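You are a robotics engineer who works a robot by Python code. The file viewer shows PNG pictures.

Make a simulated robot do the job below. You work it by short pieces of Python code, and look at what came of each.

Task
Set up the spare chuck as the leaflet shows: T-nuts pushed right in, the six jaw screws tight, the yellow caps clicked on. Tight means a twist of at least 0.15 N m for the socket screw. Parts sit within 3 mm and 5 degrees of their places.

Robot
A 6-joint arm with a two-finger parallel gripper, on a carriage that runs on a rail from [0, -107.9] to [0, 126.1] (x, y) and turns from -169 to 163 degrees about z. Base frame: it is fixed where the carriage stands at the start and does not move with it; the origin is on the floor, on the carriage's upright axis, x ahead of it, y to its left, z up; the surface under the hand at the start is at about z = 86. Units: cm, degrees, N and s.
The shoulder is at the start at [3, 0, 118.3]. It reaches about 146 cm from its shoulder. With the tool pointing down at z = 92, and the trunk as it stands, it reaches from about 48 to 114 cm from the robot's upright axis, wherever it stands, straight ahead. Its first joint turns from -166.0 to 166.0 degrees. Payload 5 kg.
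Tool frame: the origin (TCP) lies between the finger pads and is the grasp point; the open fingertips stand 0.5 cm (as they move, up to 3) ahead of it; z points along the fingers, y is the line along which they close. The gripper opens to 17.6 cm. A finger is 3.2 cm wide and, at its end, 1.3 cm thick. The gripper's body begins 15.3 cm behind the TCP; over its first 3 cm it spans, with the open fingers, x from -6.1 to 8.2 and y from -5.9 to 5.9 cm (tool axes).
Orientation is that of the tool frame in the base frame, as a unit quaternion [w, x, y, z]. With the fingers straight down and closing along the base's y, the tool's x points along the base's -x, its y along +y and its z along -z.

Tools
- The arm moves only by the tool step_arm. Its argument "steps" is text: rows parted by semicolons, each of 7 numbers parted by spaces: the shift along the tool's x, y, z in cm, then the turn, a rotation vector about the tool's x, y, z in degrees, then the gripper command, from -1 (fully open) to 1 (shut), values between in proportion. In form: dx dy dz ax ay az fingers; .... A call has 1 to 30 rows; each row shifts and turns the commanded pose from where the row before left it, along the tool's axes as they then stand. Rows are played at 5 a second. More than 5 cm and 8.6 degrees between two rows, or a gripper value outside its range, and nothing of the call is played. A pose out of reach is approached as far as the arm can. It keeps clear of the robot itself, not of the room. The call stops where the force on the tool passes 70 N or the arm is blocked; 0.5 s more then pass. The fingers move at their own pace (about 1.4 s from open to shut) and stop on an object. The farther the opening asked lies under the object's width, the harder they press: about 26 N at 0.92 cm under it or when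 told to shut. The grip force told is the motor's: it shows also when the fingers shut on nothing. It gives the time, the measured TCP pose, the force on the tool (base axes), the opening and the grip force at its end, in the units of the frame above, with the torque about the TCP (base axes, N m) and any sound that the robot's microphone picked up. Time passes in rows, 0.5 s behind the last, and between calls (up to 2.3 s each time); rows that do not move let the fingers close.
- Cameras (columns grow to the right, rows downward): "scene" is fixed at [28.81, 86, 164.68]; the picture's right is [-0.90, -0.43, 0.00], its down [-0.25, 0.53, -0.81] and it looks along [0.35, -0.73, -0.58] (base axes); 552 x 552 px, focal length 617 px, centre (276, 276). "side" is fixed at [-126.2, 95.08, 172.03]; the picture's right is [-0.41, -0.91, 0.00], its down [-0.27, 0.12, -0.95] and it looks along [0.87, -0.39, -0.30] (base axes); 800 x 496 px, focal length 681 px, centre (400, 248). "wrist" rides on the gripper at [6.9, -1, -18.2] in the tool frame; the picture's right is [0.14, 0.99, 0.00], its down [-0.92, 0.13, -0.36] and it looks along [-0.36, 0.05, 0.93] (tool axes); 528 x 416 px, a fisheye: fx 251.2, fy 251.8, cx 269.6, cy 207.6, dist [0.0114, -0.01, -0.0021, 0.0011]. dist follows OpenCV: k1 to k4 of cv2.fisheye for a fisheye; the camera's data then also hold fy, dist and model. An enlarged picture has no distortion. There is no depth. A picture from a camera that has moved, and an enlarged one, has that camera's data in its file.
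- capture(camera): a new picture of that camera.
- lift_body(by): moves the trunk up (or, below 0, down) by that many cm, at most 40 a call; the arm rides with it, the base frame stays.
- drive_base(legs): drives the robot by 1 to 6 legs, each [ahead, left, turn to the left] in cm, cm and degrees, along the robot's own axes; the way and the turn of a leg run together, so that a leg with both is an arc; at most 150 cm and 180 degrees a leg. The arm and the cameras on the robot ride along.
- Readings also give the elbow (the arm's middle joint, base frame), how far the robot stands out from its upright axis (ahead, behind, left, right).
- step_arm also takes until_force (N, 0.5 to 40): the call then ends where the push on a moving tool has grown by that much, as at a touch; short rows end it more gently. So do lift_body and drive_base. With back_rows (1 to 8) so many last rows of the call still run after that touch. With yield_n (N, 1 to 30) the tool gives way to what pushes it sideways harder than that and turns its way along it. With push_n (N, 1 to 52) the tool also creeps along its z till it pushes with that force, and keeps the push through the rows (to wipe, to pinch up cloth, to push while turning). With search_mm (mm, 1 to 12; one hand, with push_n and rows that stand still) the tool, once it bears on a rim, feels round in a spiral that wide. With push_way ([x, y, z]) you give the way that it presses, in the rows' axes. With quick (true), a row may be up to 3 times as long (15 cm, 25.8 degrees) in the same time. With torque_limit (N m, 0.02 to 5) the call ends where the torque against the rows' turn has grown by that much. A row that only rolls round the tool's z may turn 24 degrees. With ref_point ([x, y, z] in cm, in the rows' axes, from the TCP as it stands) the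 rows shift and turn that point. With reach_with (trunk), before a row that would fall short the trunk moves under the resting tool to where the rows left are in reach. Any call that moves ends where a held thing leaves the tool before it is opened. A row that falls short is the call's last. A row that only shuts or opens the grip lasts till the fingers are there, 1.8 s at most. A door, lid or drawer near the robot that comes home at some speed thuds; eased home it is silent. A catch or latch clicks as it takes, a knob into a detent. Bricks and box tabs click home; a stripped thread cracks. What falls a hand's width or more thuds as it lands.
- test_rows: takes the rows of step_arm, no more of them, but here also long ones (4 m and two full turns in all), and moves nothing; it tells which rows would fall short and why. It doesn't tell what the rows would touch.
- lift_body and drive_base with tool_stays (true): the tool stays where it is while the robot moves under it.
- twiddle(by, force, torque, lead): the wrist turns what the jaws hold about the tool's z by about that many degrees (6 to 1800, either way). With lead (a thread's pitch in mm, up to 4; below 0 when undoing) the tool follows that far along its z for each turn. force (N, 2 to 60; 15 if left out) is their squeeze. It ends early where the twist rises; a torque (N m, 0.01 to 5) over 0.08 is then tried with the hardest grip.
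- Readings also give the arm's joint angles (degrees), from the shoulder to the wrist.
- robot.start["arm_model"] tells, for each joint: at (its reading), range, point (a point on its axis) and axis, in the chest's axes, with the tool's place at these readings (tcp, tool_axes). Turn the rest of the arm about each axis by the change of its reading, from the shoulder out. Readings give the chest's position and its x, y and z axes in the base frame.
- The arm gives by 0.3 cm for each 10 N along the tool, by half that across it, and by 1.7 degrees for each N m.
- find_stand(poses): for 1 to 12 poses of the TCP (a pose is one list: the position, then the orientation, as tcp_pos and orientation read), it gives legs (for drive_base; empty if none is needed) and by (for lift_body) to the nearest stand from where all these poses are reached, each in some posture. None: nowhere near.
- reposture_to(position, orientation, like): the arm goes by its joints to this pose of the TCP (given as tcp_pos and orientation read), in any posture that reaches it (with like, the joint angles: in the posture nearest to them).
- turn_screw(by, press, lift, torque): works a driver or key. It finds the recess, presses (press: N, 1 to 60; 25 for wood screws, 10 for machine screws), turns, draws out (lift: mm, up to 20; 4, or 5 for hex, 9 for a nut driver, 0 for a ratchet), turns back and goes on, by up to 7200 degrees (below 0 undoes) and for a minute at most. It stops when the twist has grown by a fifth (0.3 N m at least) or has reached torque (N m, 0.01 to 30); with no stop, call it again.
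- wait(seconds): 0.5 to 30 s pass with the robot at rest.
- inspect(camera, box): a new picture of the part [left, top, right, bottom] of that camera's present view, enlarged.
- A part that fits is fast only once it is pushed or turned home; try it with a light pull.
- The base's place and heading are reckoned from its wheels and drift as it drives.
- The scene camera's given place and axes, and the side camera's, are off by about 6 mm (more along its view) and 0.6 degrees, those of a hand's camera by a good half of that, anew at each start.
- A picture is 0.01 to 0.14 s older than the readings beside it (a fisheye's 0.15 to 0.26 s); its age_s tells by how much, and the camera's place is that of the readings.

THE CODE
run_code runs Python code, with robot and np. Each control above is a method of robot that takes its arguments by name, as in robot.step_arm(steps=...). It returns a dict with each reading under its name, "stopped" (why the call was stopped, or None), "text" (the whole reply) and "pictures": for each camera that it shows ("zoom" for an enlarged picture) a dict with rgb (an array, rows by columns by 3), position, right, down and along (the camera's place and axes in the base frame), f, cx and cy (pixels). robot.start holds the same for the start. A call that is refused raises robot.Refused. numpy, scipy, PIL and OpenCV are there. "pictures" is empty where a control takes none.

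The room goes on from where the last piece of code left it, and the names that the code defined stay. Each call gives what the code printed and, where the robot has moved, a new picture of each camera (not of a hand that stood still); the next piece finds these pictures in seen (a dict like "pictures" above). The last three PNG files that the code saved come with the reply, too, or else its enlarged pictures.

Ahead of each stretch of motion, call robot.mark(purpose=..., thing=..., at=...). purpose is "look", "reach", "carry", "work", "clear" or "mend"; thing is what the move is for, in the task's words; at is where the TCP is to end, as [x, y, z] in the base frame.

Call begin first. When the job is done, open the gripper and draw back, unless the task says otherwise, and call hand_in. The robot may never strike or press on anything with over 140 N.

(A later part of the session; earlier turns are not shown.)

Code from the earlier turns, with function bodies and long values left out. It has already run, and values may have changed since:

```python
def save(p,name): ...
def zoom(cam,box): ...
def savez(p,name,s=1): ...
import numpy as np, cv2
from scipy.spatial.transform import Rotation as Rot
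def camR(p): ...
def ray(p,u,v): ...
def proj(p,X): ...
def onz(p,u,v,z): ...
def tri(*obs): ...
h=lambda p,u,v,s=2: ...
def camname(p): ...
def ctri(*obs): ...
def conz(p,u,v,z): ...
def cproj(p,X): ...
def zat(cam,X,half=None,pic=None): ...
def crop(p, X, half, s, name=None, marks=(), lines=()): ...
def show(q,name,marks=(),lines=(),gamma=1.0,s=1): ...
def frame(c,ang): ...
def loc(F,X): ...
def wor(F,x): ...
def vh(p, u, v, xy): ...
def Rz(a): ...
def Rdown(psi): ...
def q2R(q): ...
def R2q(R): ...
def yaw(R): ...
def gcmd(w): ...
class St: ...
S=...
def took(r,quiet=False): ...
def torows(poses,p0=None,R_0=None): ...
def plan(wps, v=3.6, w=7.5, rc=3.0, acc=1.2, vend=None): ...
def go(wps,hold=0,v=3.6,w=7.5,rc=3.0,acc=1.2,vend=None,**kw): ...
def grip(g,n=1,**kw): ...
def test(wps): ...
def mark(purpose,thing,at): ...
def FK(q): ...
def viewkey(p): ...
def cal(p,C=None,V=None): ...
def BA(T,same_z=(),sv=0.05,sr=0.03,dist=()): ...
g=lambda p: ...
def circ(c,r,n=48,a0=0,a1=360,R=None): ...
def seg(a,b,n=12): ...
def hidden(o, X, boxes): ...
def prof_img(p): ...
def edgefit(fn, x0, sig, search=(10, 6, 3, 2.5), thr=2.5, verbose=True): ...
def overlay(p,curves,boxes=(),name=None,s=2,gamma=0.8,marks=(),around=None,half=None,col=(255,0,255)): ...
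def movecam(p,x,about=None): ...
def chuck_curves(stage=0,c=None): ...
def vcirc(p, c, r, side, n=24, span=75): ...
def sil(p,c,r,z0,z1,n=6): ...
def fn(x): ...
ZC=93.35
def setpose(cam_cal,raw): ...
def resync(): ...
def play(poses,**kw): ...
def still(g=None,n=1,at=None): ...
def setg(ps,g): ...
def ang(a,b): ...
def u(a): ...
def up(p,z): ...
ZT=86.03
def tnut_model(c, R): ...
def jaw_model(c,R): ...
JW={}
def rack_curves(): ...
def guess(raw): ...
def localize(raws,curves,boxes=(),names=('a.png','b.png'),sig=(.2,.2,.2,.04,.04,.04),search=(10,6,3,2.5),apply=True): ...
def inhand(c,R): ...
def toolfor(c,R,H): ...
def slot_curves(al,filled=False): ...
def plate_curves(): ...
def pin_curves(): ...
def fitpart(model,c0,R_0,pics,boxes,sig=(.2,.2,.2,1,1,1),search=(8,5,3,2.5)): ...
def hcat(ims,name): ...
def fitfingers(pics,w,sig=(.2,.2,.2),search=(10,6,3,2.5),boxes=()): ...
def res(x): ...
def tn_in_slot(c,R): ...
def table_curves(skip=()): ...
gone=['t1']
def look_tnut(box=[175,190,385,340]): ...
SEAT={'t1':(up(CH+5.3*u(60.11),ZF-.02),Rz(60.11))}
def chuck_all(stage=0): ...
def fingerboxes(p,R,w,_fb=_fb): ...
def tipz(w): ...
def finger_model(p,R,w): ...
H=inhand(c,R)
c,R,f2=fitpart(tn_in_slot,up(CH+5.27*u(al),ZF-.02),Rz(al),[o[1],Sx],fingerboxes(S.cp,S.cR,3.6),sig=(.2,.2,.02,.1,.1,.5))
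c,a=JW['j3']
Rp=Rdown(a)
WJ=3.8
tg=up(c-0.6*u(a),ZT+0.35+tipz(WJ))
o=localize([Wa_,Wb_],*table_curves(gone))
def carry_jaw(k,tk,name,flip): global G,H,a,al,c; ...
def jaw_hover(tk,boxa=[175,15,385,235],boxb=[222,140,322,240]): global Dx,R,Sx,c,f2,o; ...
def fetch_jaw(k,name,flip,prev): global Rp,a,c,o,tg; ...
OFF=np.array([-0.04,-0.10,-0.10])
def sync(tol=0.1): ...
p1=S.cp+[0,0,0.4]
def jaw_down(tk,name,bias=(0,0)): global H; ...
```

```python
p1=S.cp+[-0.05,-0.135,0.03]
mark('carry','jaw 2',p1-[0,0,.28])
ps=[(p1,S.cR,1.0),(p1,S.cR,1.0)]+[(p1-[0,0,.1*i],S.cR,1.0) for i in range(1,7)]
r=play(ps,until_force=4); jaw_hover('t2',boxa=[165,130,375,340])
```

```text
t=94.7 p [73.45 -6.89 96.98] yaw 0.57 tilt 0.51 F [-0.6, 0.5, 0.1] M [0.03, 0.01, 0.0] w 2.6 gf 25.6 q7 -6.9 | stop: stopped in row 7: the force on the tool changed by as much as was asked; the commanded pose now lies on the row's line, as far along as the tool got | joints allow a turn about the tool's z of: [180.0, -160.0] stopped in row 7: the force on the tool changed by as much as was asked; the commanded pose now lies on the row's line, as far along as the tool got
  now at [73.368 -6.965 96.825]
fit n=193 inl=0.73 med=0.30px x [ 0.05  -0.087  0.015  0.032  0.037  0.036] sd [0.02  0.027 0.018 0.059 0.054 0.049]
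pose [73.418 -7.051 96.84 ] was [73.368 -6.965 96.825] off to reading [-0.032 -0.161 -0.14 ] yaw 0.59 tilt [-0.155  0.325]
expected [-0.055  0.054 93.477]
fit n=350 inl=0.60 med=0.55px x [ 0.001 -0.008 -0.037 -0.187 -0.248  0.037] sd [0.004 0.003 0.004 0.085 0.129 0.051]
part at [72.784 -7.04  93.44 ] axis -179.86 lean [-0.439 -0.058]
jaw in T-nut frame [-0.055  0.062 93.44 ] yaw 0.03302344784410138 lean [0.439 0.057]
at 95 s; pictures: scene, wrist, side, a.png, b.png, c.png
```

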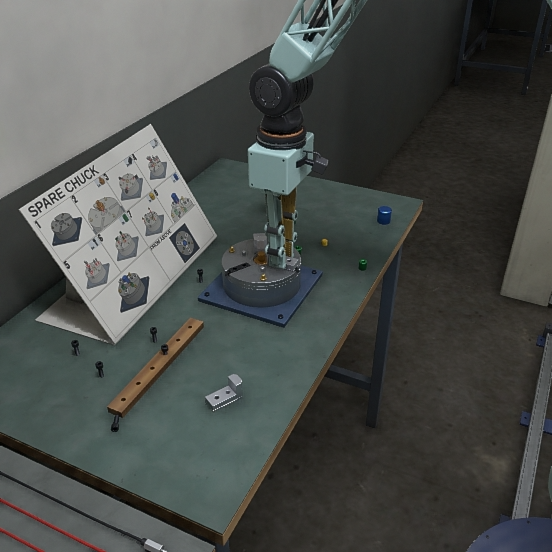

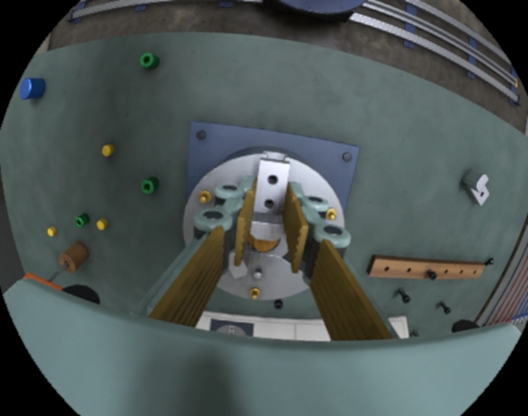

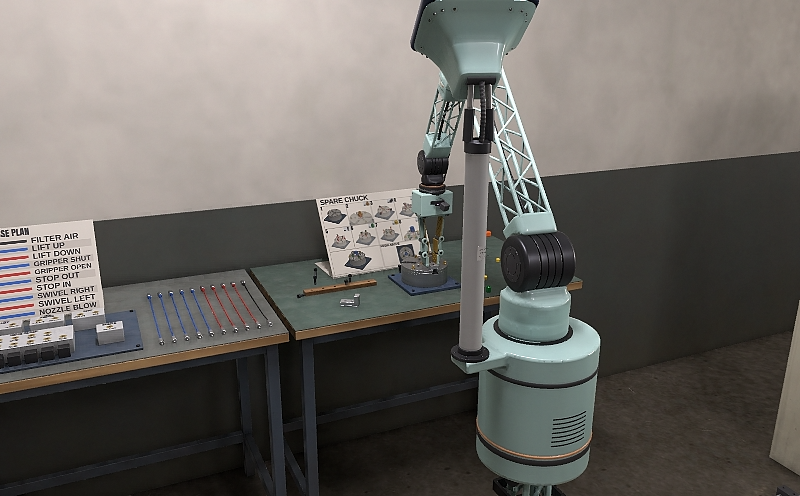

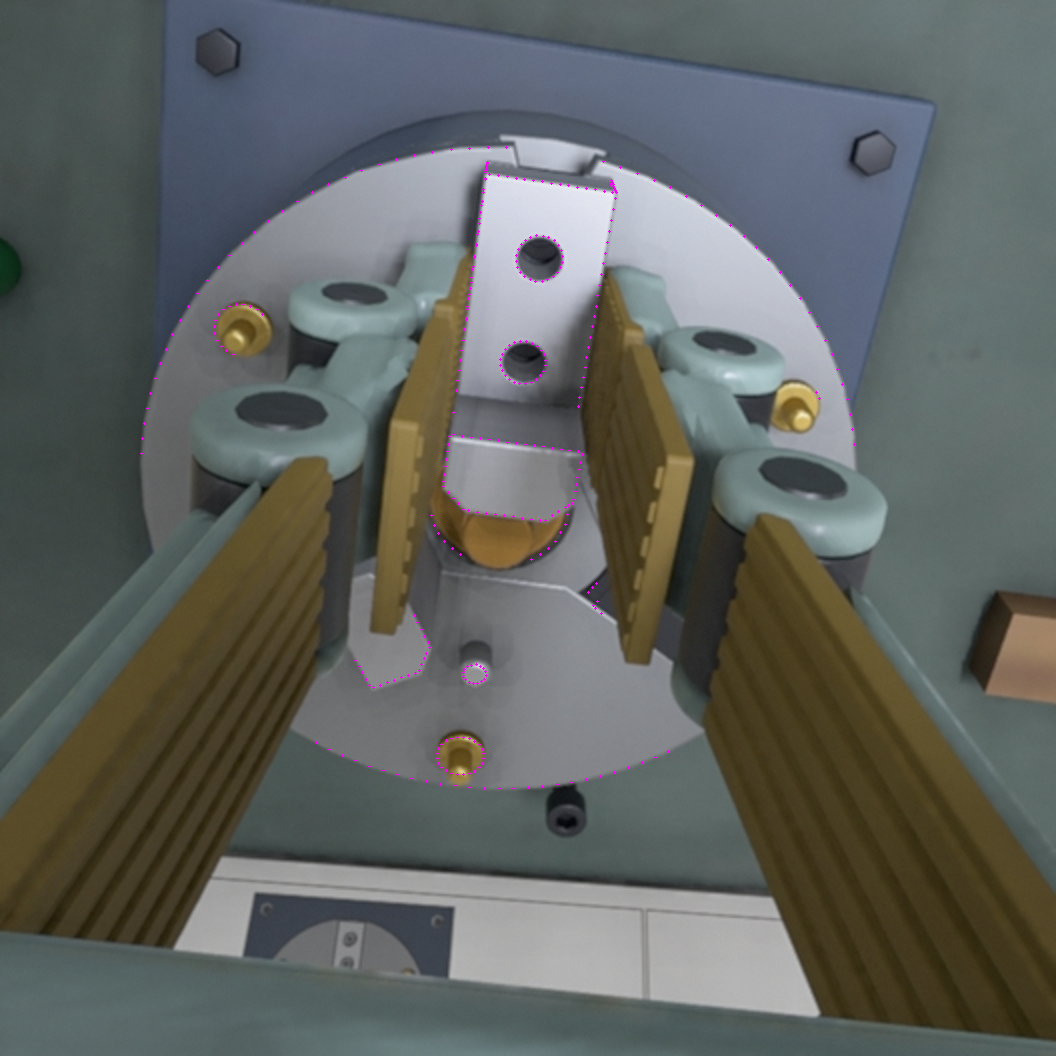

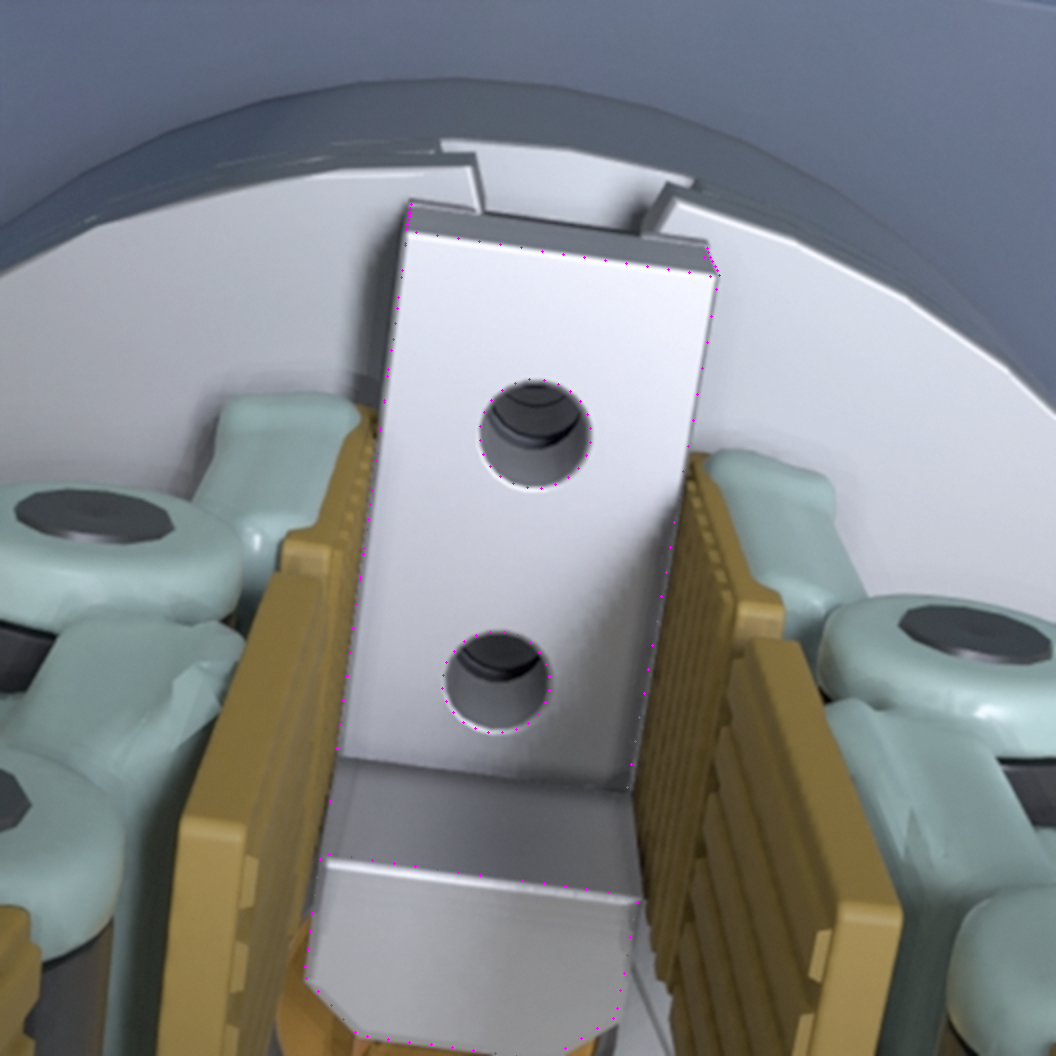

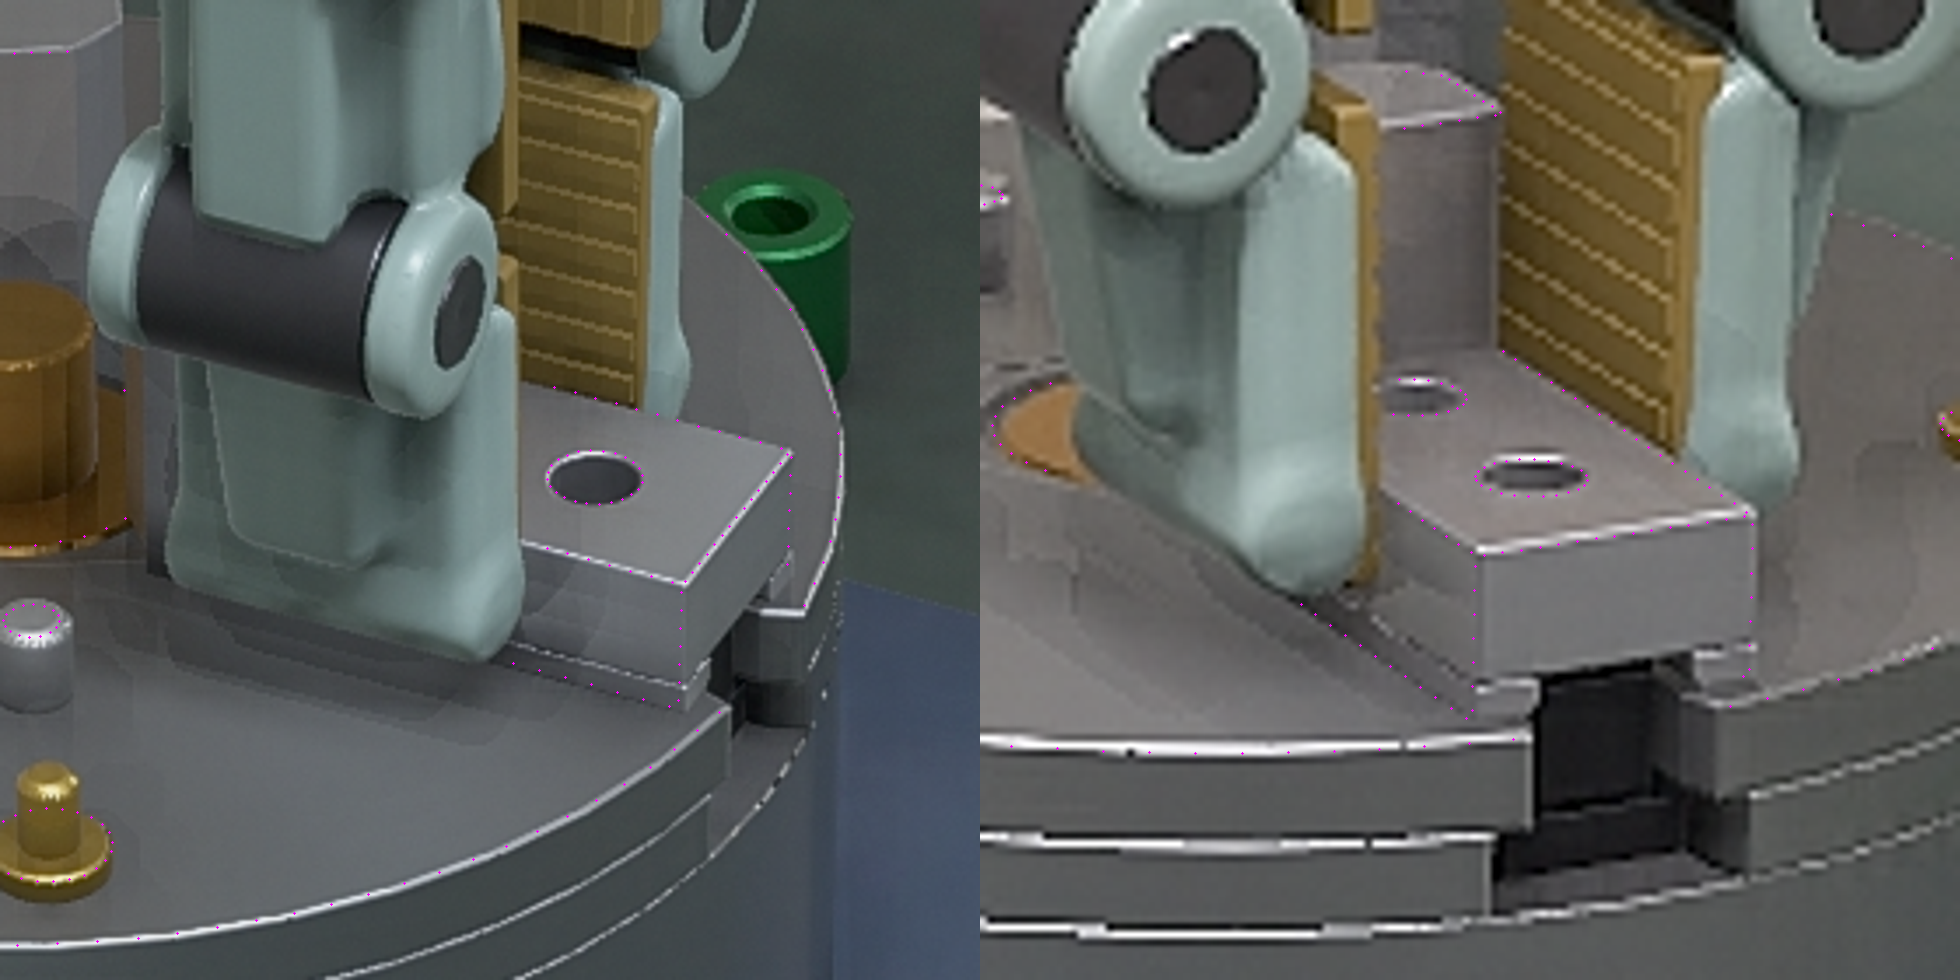

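```python
p1=S.cp+[-0.07,0.06,0.0]
r=play([(p1,S.cR,1.0)]*3); jaw_hover('t2',boxa=[165,130,375,340])
```

```text
t=95.4 p [73.38 -6.91 96.96] yaw 0.57 tilt 0.36 F [-0.5, -1.1, 0.0] M [-0.04, -0.02, -0.01] w 2.6 gf 25.9 q7 -6.9 | stop: None | mean force: [0.12, -0.57, -0.07] joints allow a turn about the tool's z of: [180.0, -160.0]
fit n=192 inl=0.70 med=0.28px x [ 0.031  0.017 -0.007  0.051  0.033  0.015] sd [0.019 0.026 0.018 0.058 0.053 0.051]
pose [73.379 -6.974 96.832] was [73.348 -6.991 96.84 ] off to reading [-0.001 -0.064 -0.128] yaw 0.61 tilt [-0.124  0.292]
expected [-0.018 -0.021 93.469]
fit n=347 inl=0.64 med=0.55px x [ 0.006 -0.004 -0.026 -0.181 -0.429 -0.032] sd [0.004 0.002 0.004 0.08  0.126 0.049]
part at [72.752 -6.961 93.443] axis -179.91 lean [-0.651 -0.03 ]
jaw in T-nut frame [-0.024 -0.017 93.443] yaw -0.017479439917678974 lean [0.651 0.029]
at 95 s; pictures: scene, wrist, side, a.png, b.png, c.png
```

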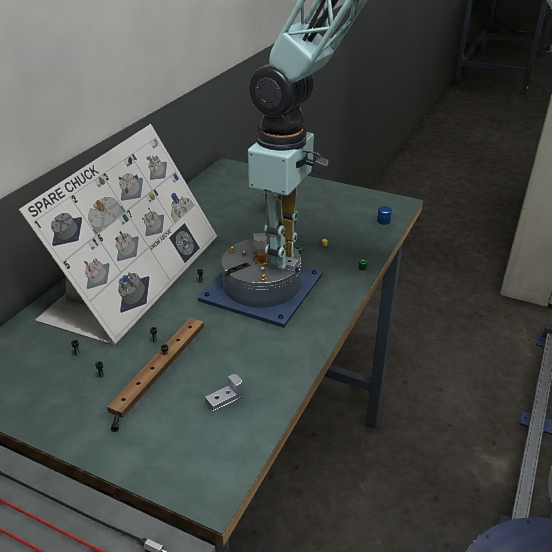

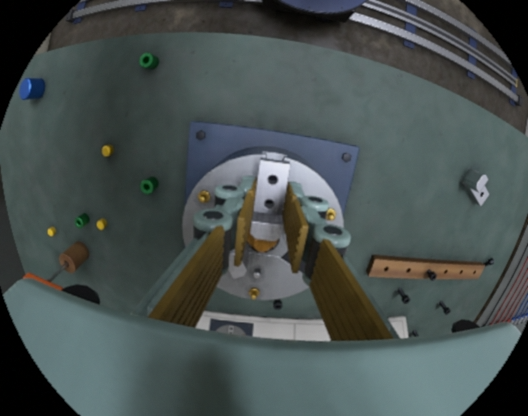

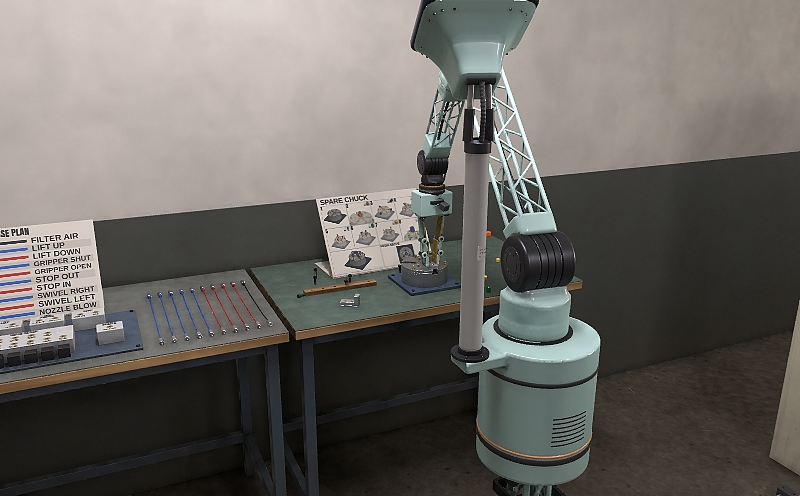

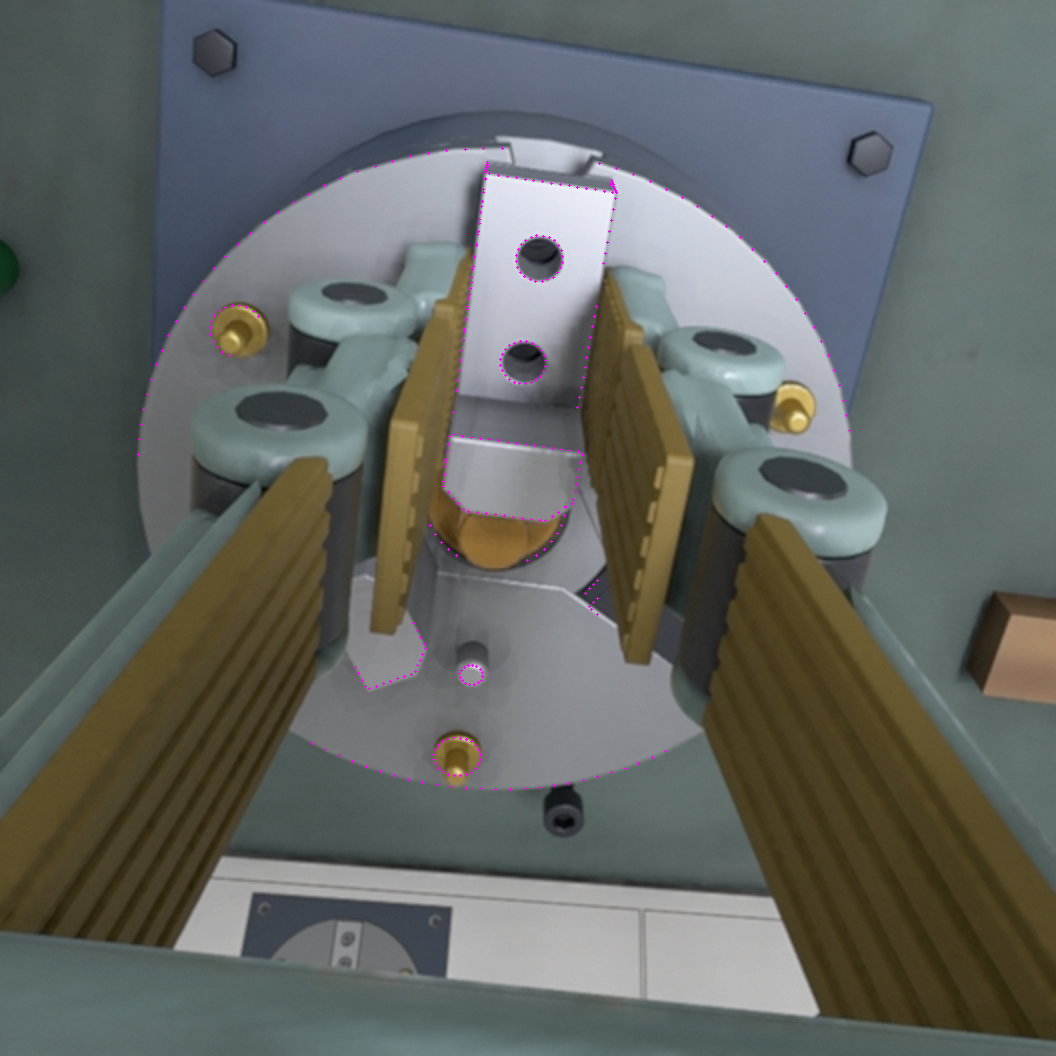

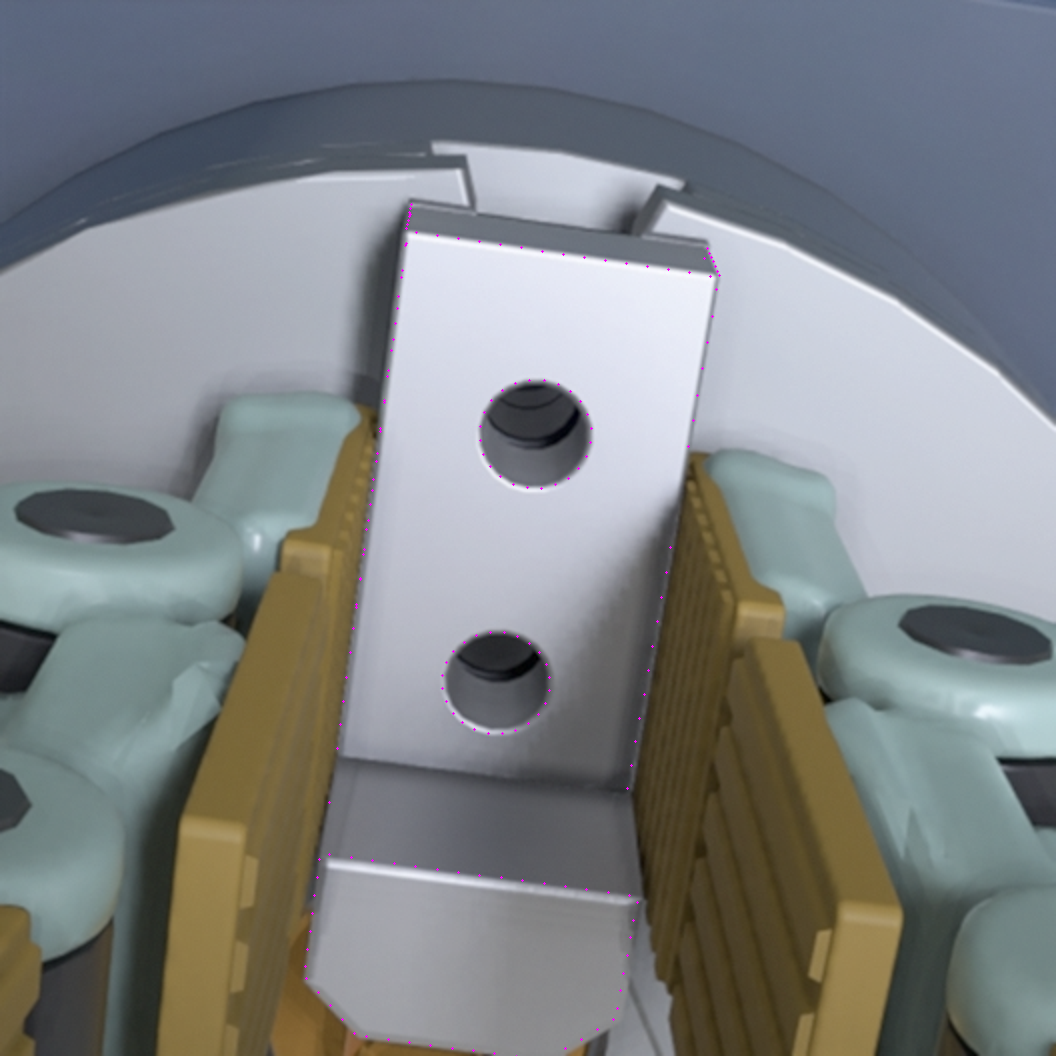

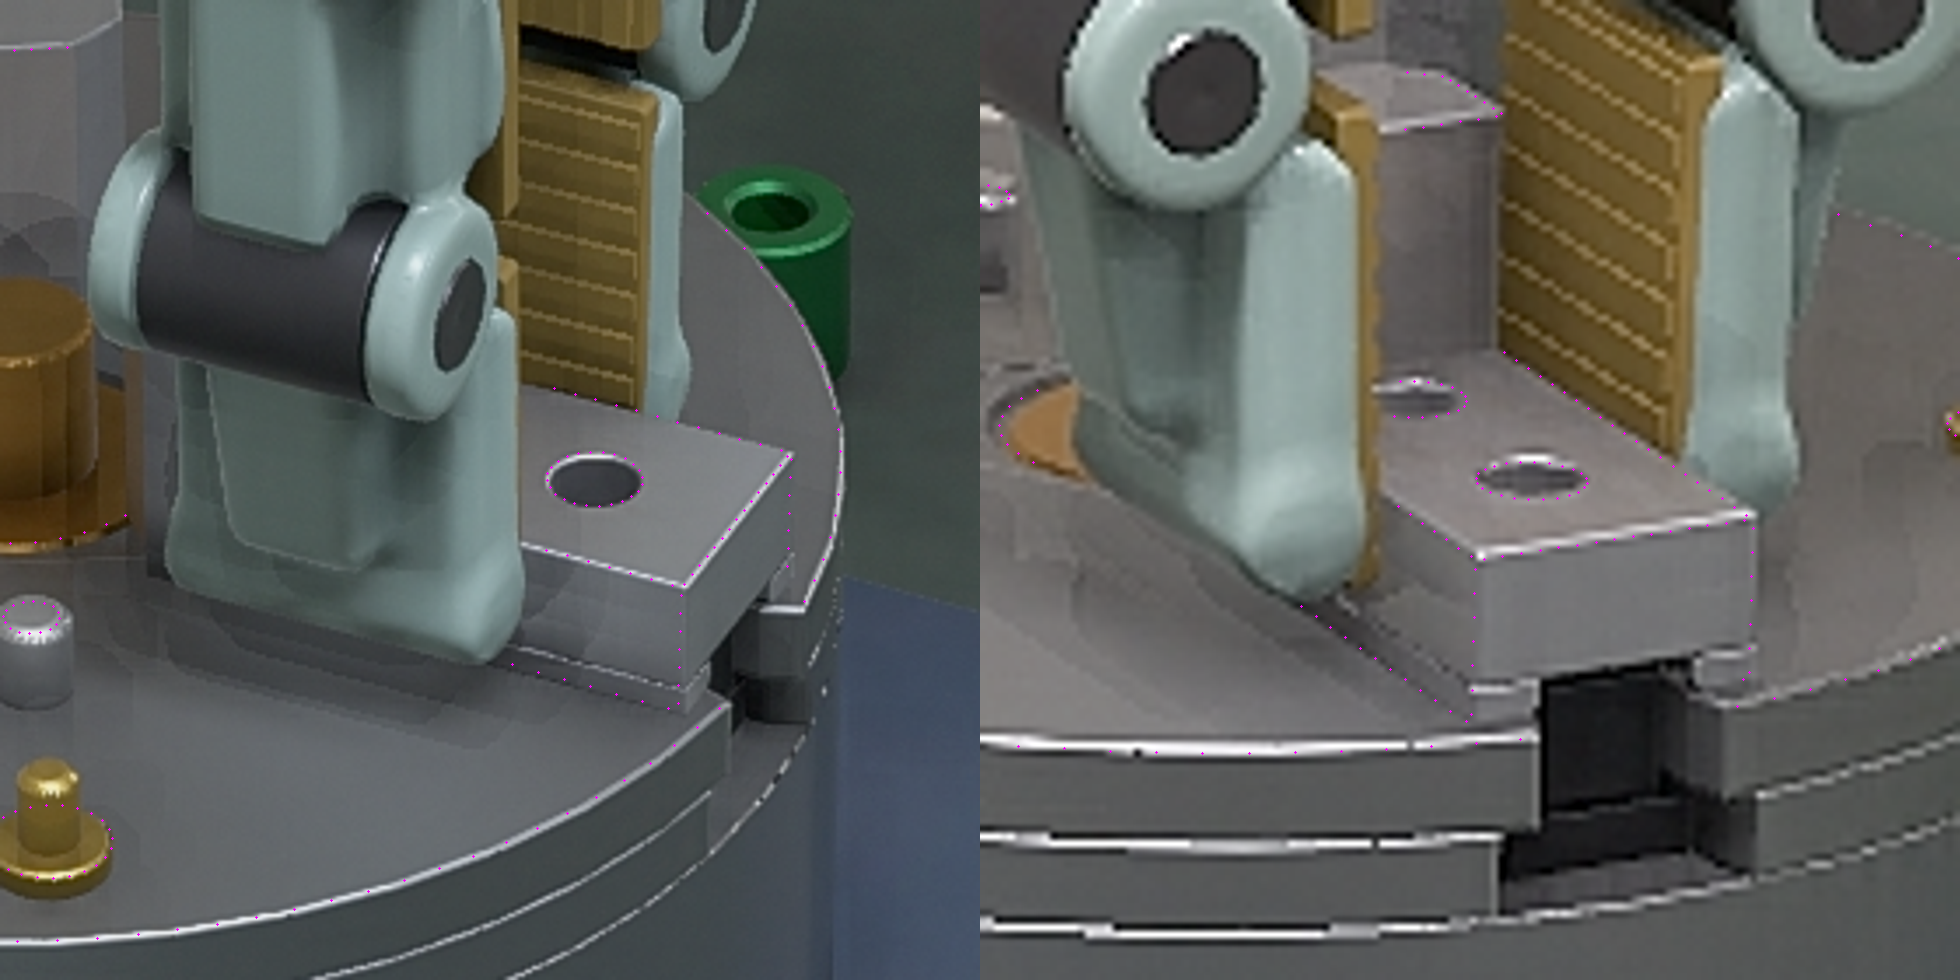

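```python
SEAT['j1']=(up(c,93.42),Rz(ang([0,0,0],R[:,0]))); gone.append('j1')
def fetch_jaw(k,name,flip,prev):
    global c,a,tg,Rp,o
    mark('clear',prev,up(S.cp,101.5))
    grip(gcmd(WJ)); sync()
    c,a=JW[k]; Rp=Rdown(a-180 if flip else a)
    tg=up(c-0.6*u(a),ZT+0.5+tipz(WJ))
    mark('reach',name,tg)
    d=(tg-S.cp)*[1,1,0]; d/=np.linalg.norm(d)
    ps=plan([(up(S.cp,102.0),None,None),(up(tg,101.0)-3*d,Rp,None),(up(tg,95.5),None,None),(tg,None,None)],rc=1.6,vend=0.9,w=8.3)
    print(len(ps))
    r=play(ps+still(n=2,at=ps[-1]))
    Wa_=zoom('wrist',[170,60,420,310]); Wb_=zoom('wrist',[222,140,322,240])
    o=localize([Wa_,Wb_],*table_curves(gone),names=(None,'b.png')); print('off',S.cR.T@(tg-S.cp))
fetch_jaw('j2','jaw 3',False,'jaw 2')
```

```text
t=96.6 p [73.38 -6.91 96.97] yaw 0.57 tilt 0.51 F [0.3, 0.2, -0.5] M [-0.02, -0.01, 0.01] w 3.77 gf 0.1 q7 -6.9 | stop: None | mean force: [0.11, -0.3, -0.06] joints allow a turn about the tool's z of: [180.0, -160.0]
16
t=100.3 p [69.07 24.4  89.5 ] yaw 60.67 tilt 0.16 F [0.7, 0.1, 0.8] M [0.0, -0.05, -0.02] w 3.77 gf 0.1 q7 -40.6 | stop: None | mean force: [0.17, 0.15, -0.21] joints allow a turn about the tool's z of: [210.0, -130.0]
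fit n=306 inl=0.61 med=0.50px x [-0.087 -0.019 -0.321  0.021  0.038  0.003] sd [0.012 0.011 0.021 0.036 0.036 0.03 ]
pose [68.976 24.313 89.212] was [69.062 24.333 89.532] off to reading [-0.094 -0.087 -0.288] yaw 60.79 tilt [-0.182 -0.034]
off [-0.058 -0.065 -0.321]
at 100 s; pictures: scene, wrist, side, b.png
```

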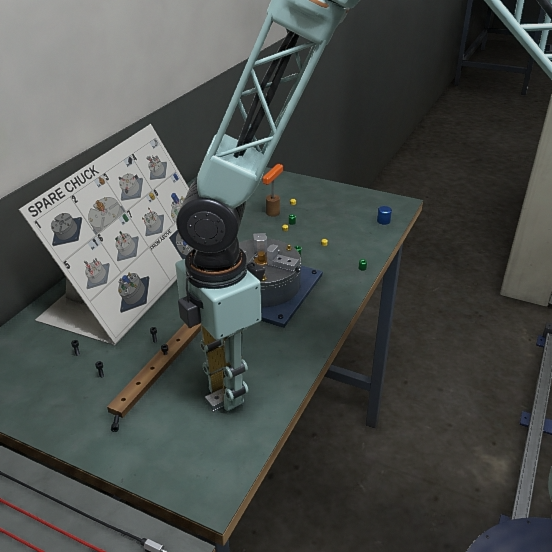

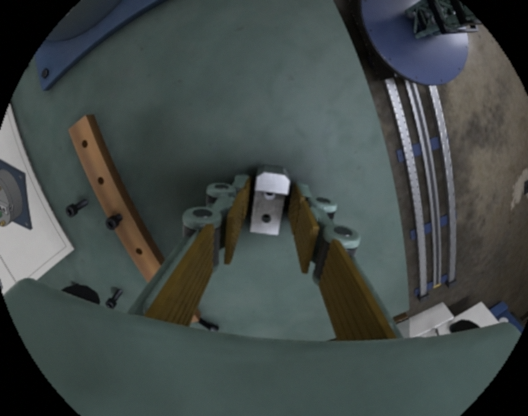

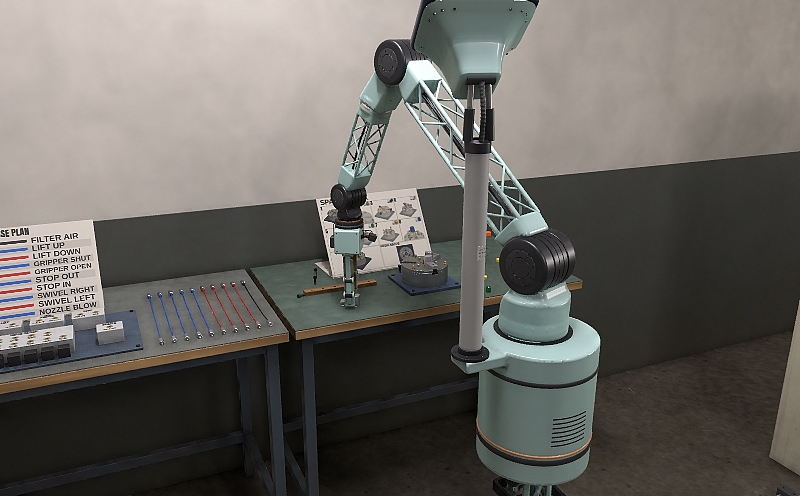

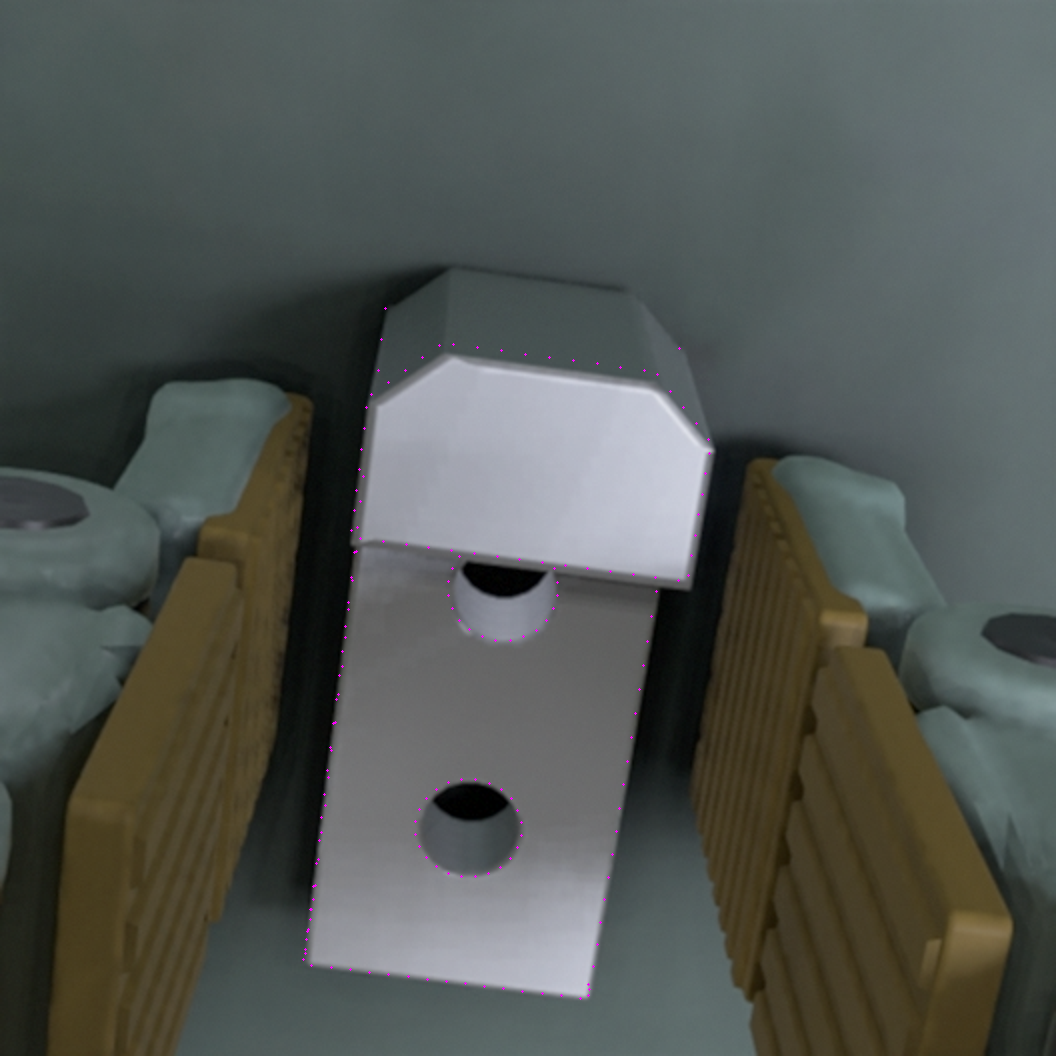

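```python
S.cp=np.array([69.0,24.28,89.47]); S.off=OFF.copy()
carry_jaw('j2','t1','jaw 3',False); jaw_hover('t1')
```

```text
t=101.1 p [69.06 24.39 89.52] yaw 60.67 tilt 0.16 F [0.8, -0.8, 0.2] M [0.0, 0.01, 0.01] w 2.59 gf 25.1 q7 -40.7 | stop: None | mean force: [0.11, -0.05, 0.26] joints allow a turn about the tool's z of: [210.0, -130.0]
[-0.683  0.     3.439]
[80.294 -2.965 97.439] 60.11
t=104.8 p [80.27 -2.7  97.59] yaw 60.41 tilt 0.16 F [-0.2, -0.4, -0.8] M [0.02, -0.02, 0.02] w 2.59 gf 26.5 q7 -62.0 | stop: None | mean force: [0.15, -0.23, -1.03] joints allow a turn about the tool's z of: [230.0, -110.0]
fit n=652 inl=0.68 med=0.50px x [ 0.07  -0.02  -0.027  0.135  0.227 -0.065] sd [0.015 0.015 0.006 0.04  0.04  0.018]
pose [80.364 -2.985 97.412] was [80.294 -2.965 97.439] off to reading [ 0.094 -0.285 -0.178] yaw 60.42 tilt [-0.048 -0.212]
expected [ 0.005 -0.071 93.971]
fit n=312 inl=0.58 med=0.67px x [ 0.003  0.124 -0.002 -0.52  -0.532  0.77 ] sd [0.003 0.003 0.004 0.063 0.073 0.054]
part at [80.701 -2.28  93.969] axis 61.18 lean [-0.491  0.73 ]
jaw in T-nut frame [ 0.114 -0.012 93.969] yaw 1.0735458163742493 lean [0.388 0.789]
at 105 s; pictures: scene, wrist, side, a.png, b.png, c.png
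```

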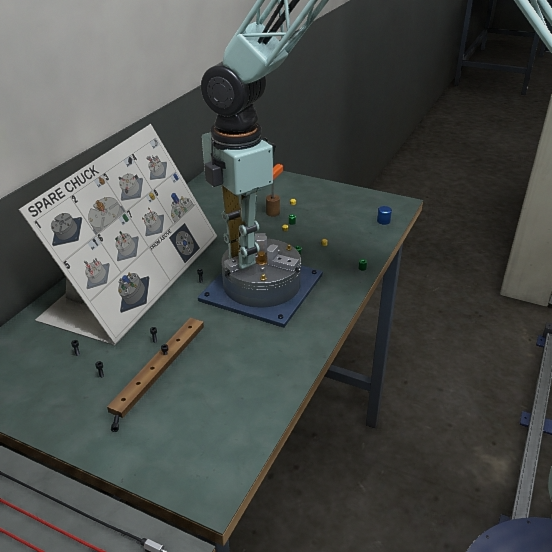

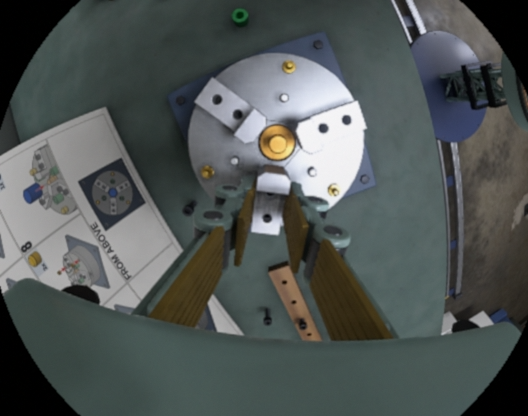

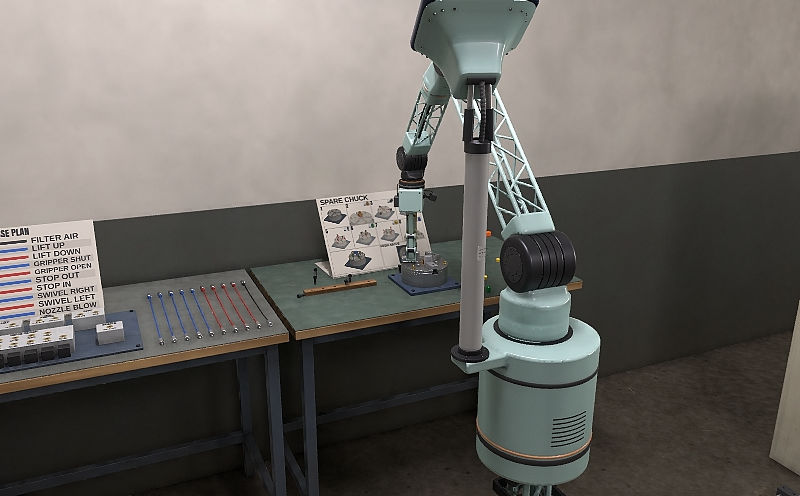

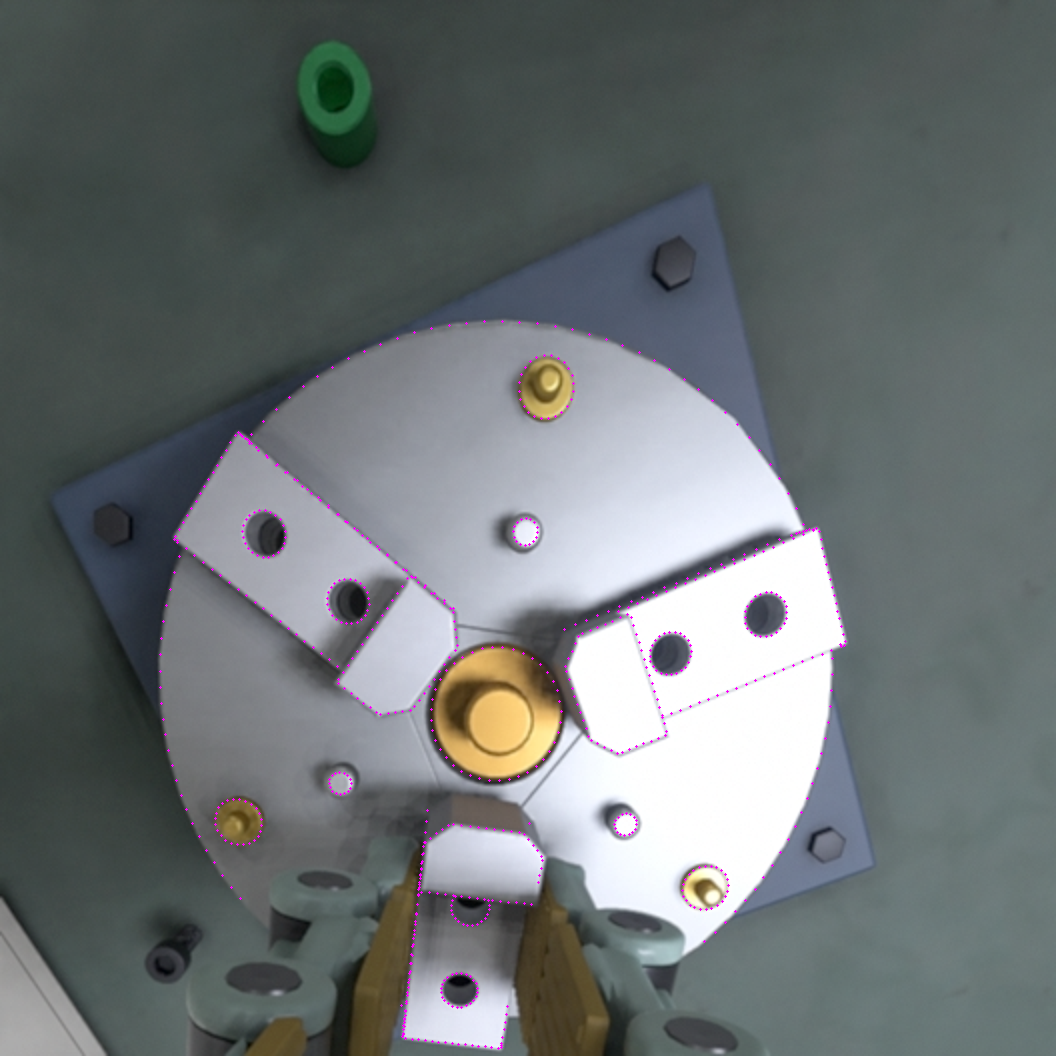

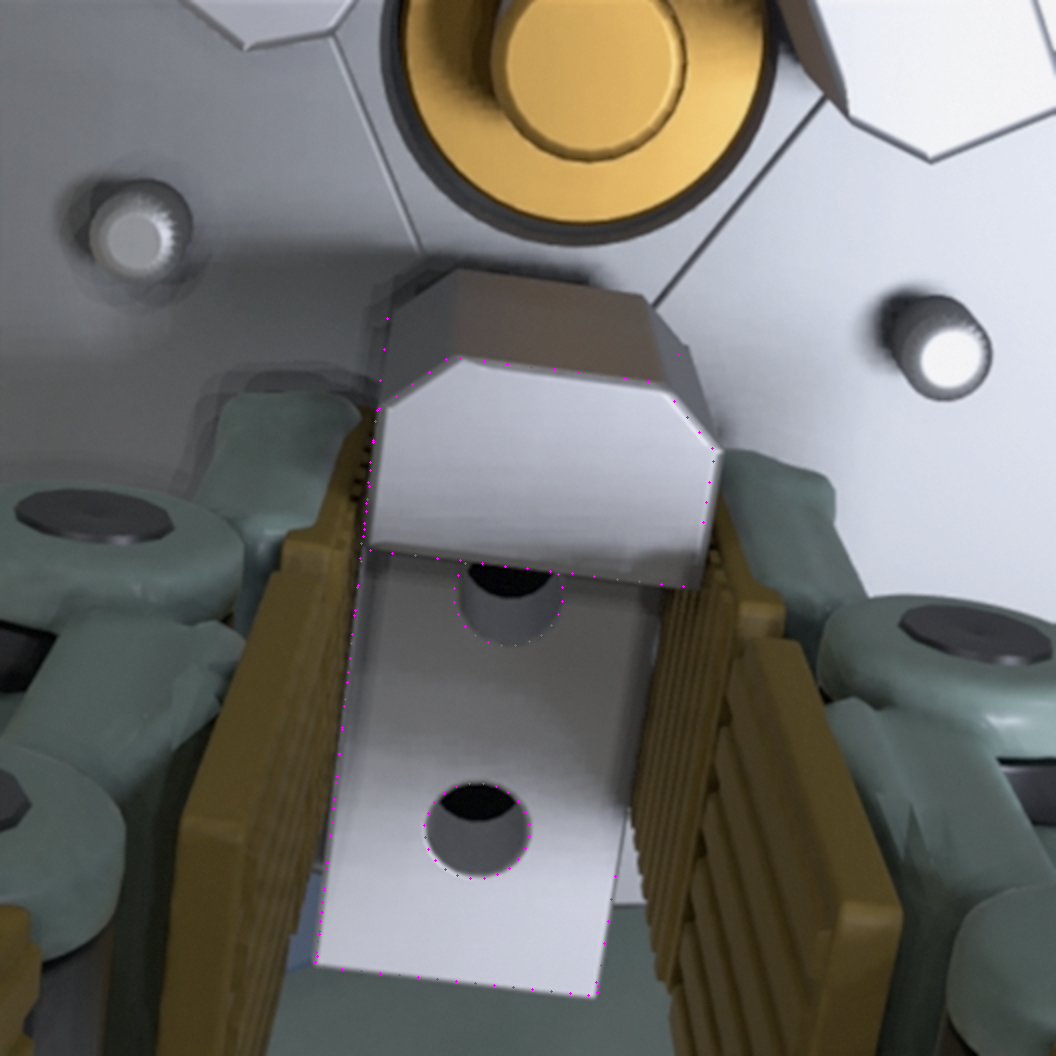

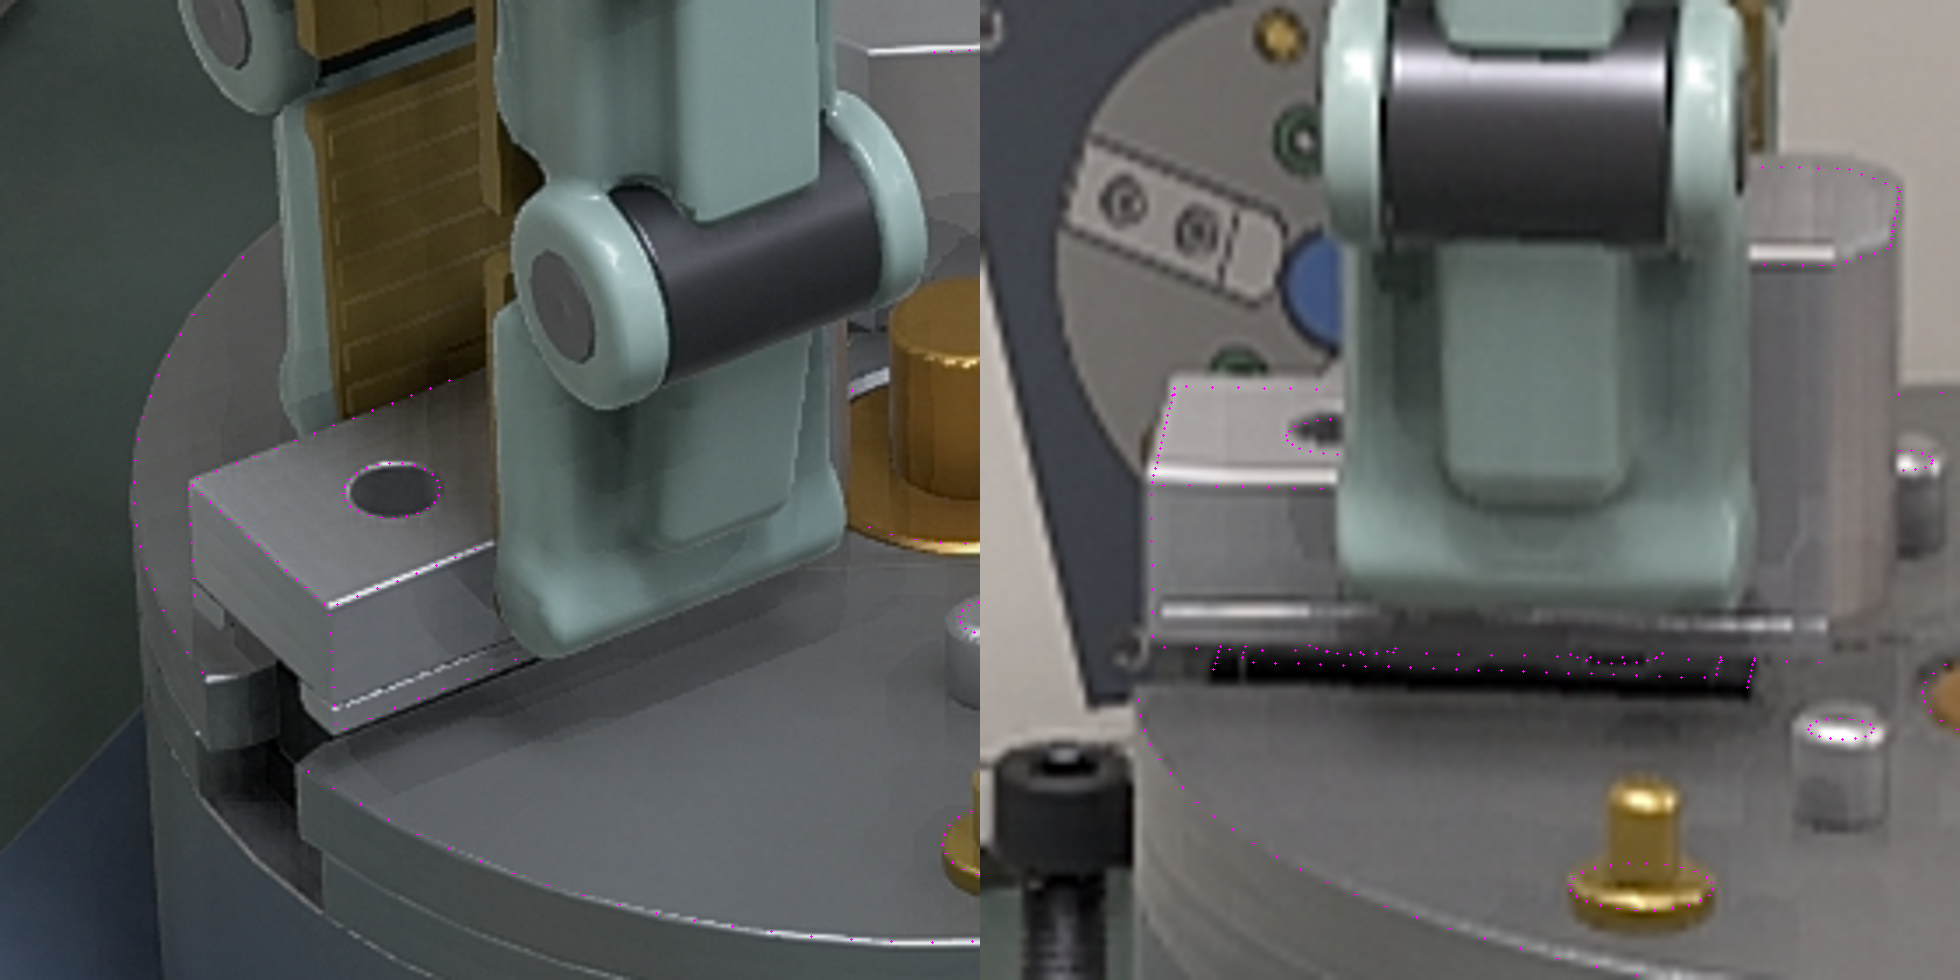

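```python
p1=S.cp+[-0.085,-0.07,-0.1]; Rt=Rz(-0.6)@S.cR
mark('carry','jaw 3',p1-[0,0,.45])
ps=[(p1,Rt,1.0)]+[(p1-[0,0,.12*i],Rt,1.0) for i in range(1,8)]
r=play(ps,until_force=4); jaw_hover('t1')
```

```text
t=106.8 p [80.19 -2.89 96.93] yaw 59.90 tilt 0.16 F [-0.9, 0.3, 0.3] M [0.01, 0.0, 0.02] w 2.59 gf 26.4 q7 -61.6 | stop: stopped in row 7: the force on the tool changed by as much as was asked; the commanded pose now lies on the row's line, as far along as the tool got | joints allow a turn about the tool's z of: [230.0, -110.0] stopped in row 7: the force on the tool changed by as much as was asked; the commanded pose now lies on the row's line, as far along as the tool got
  now at [80.279 -3.055 96.752]
fit n=647 inl=0.68 med=0.51px x [ 0.074  0.001  0.071  0.136  0.284 -0.006] sd [0.015 0.015 0.006 0.04  0.039 0.018]
pose [80.353 -3.054 96.823] was [80.279 -3.055 96.752] off to reading [ 0.163 -0.164 -0.107] yaw 59.85 tilt [-0.08  -0.142]
expected [-0.057 -0.099 93.383]
fit n=310 inl=0.61 med=0.55px x [-0.022  0.126  0.    -0.416 -0.431  0.6  ] sd [0.003 0.003 0.004 0.057 0.069 0.058]
part at [80.669 -2.346 93.383] axis 60.45 lean [-0.354  0.557]
jaw in T-nut frame [ 0.041 -0.017 93.383] yaw 0.3361090054770841 lean [0.306 0.585]
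at 107 s; pictures: scene, wrist, side, a.png, b.png, c.png
```

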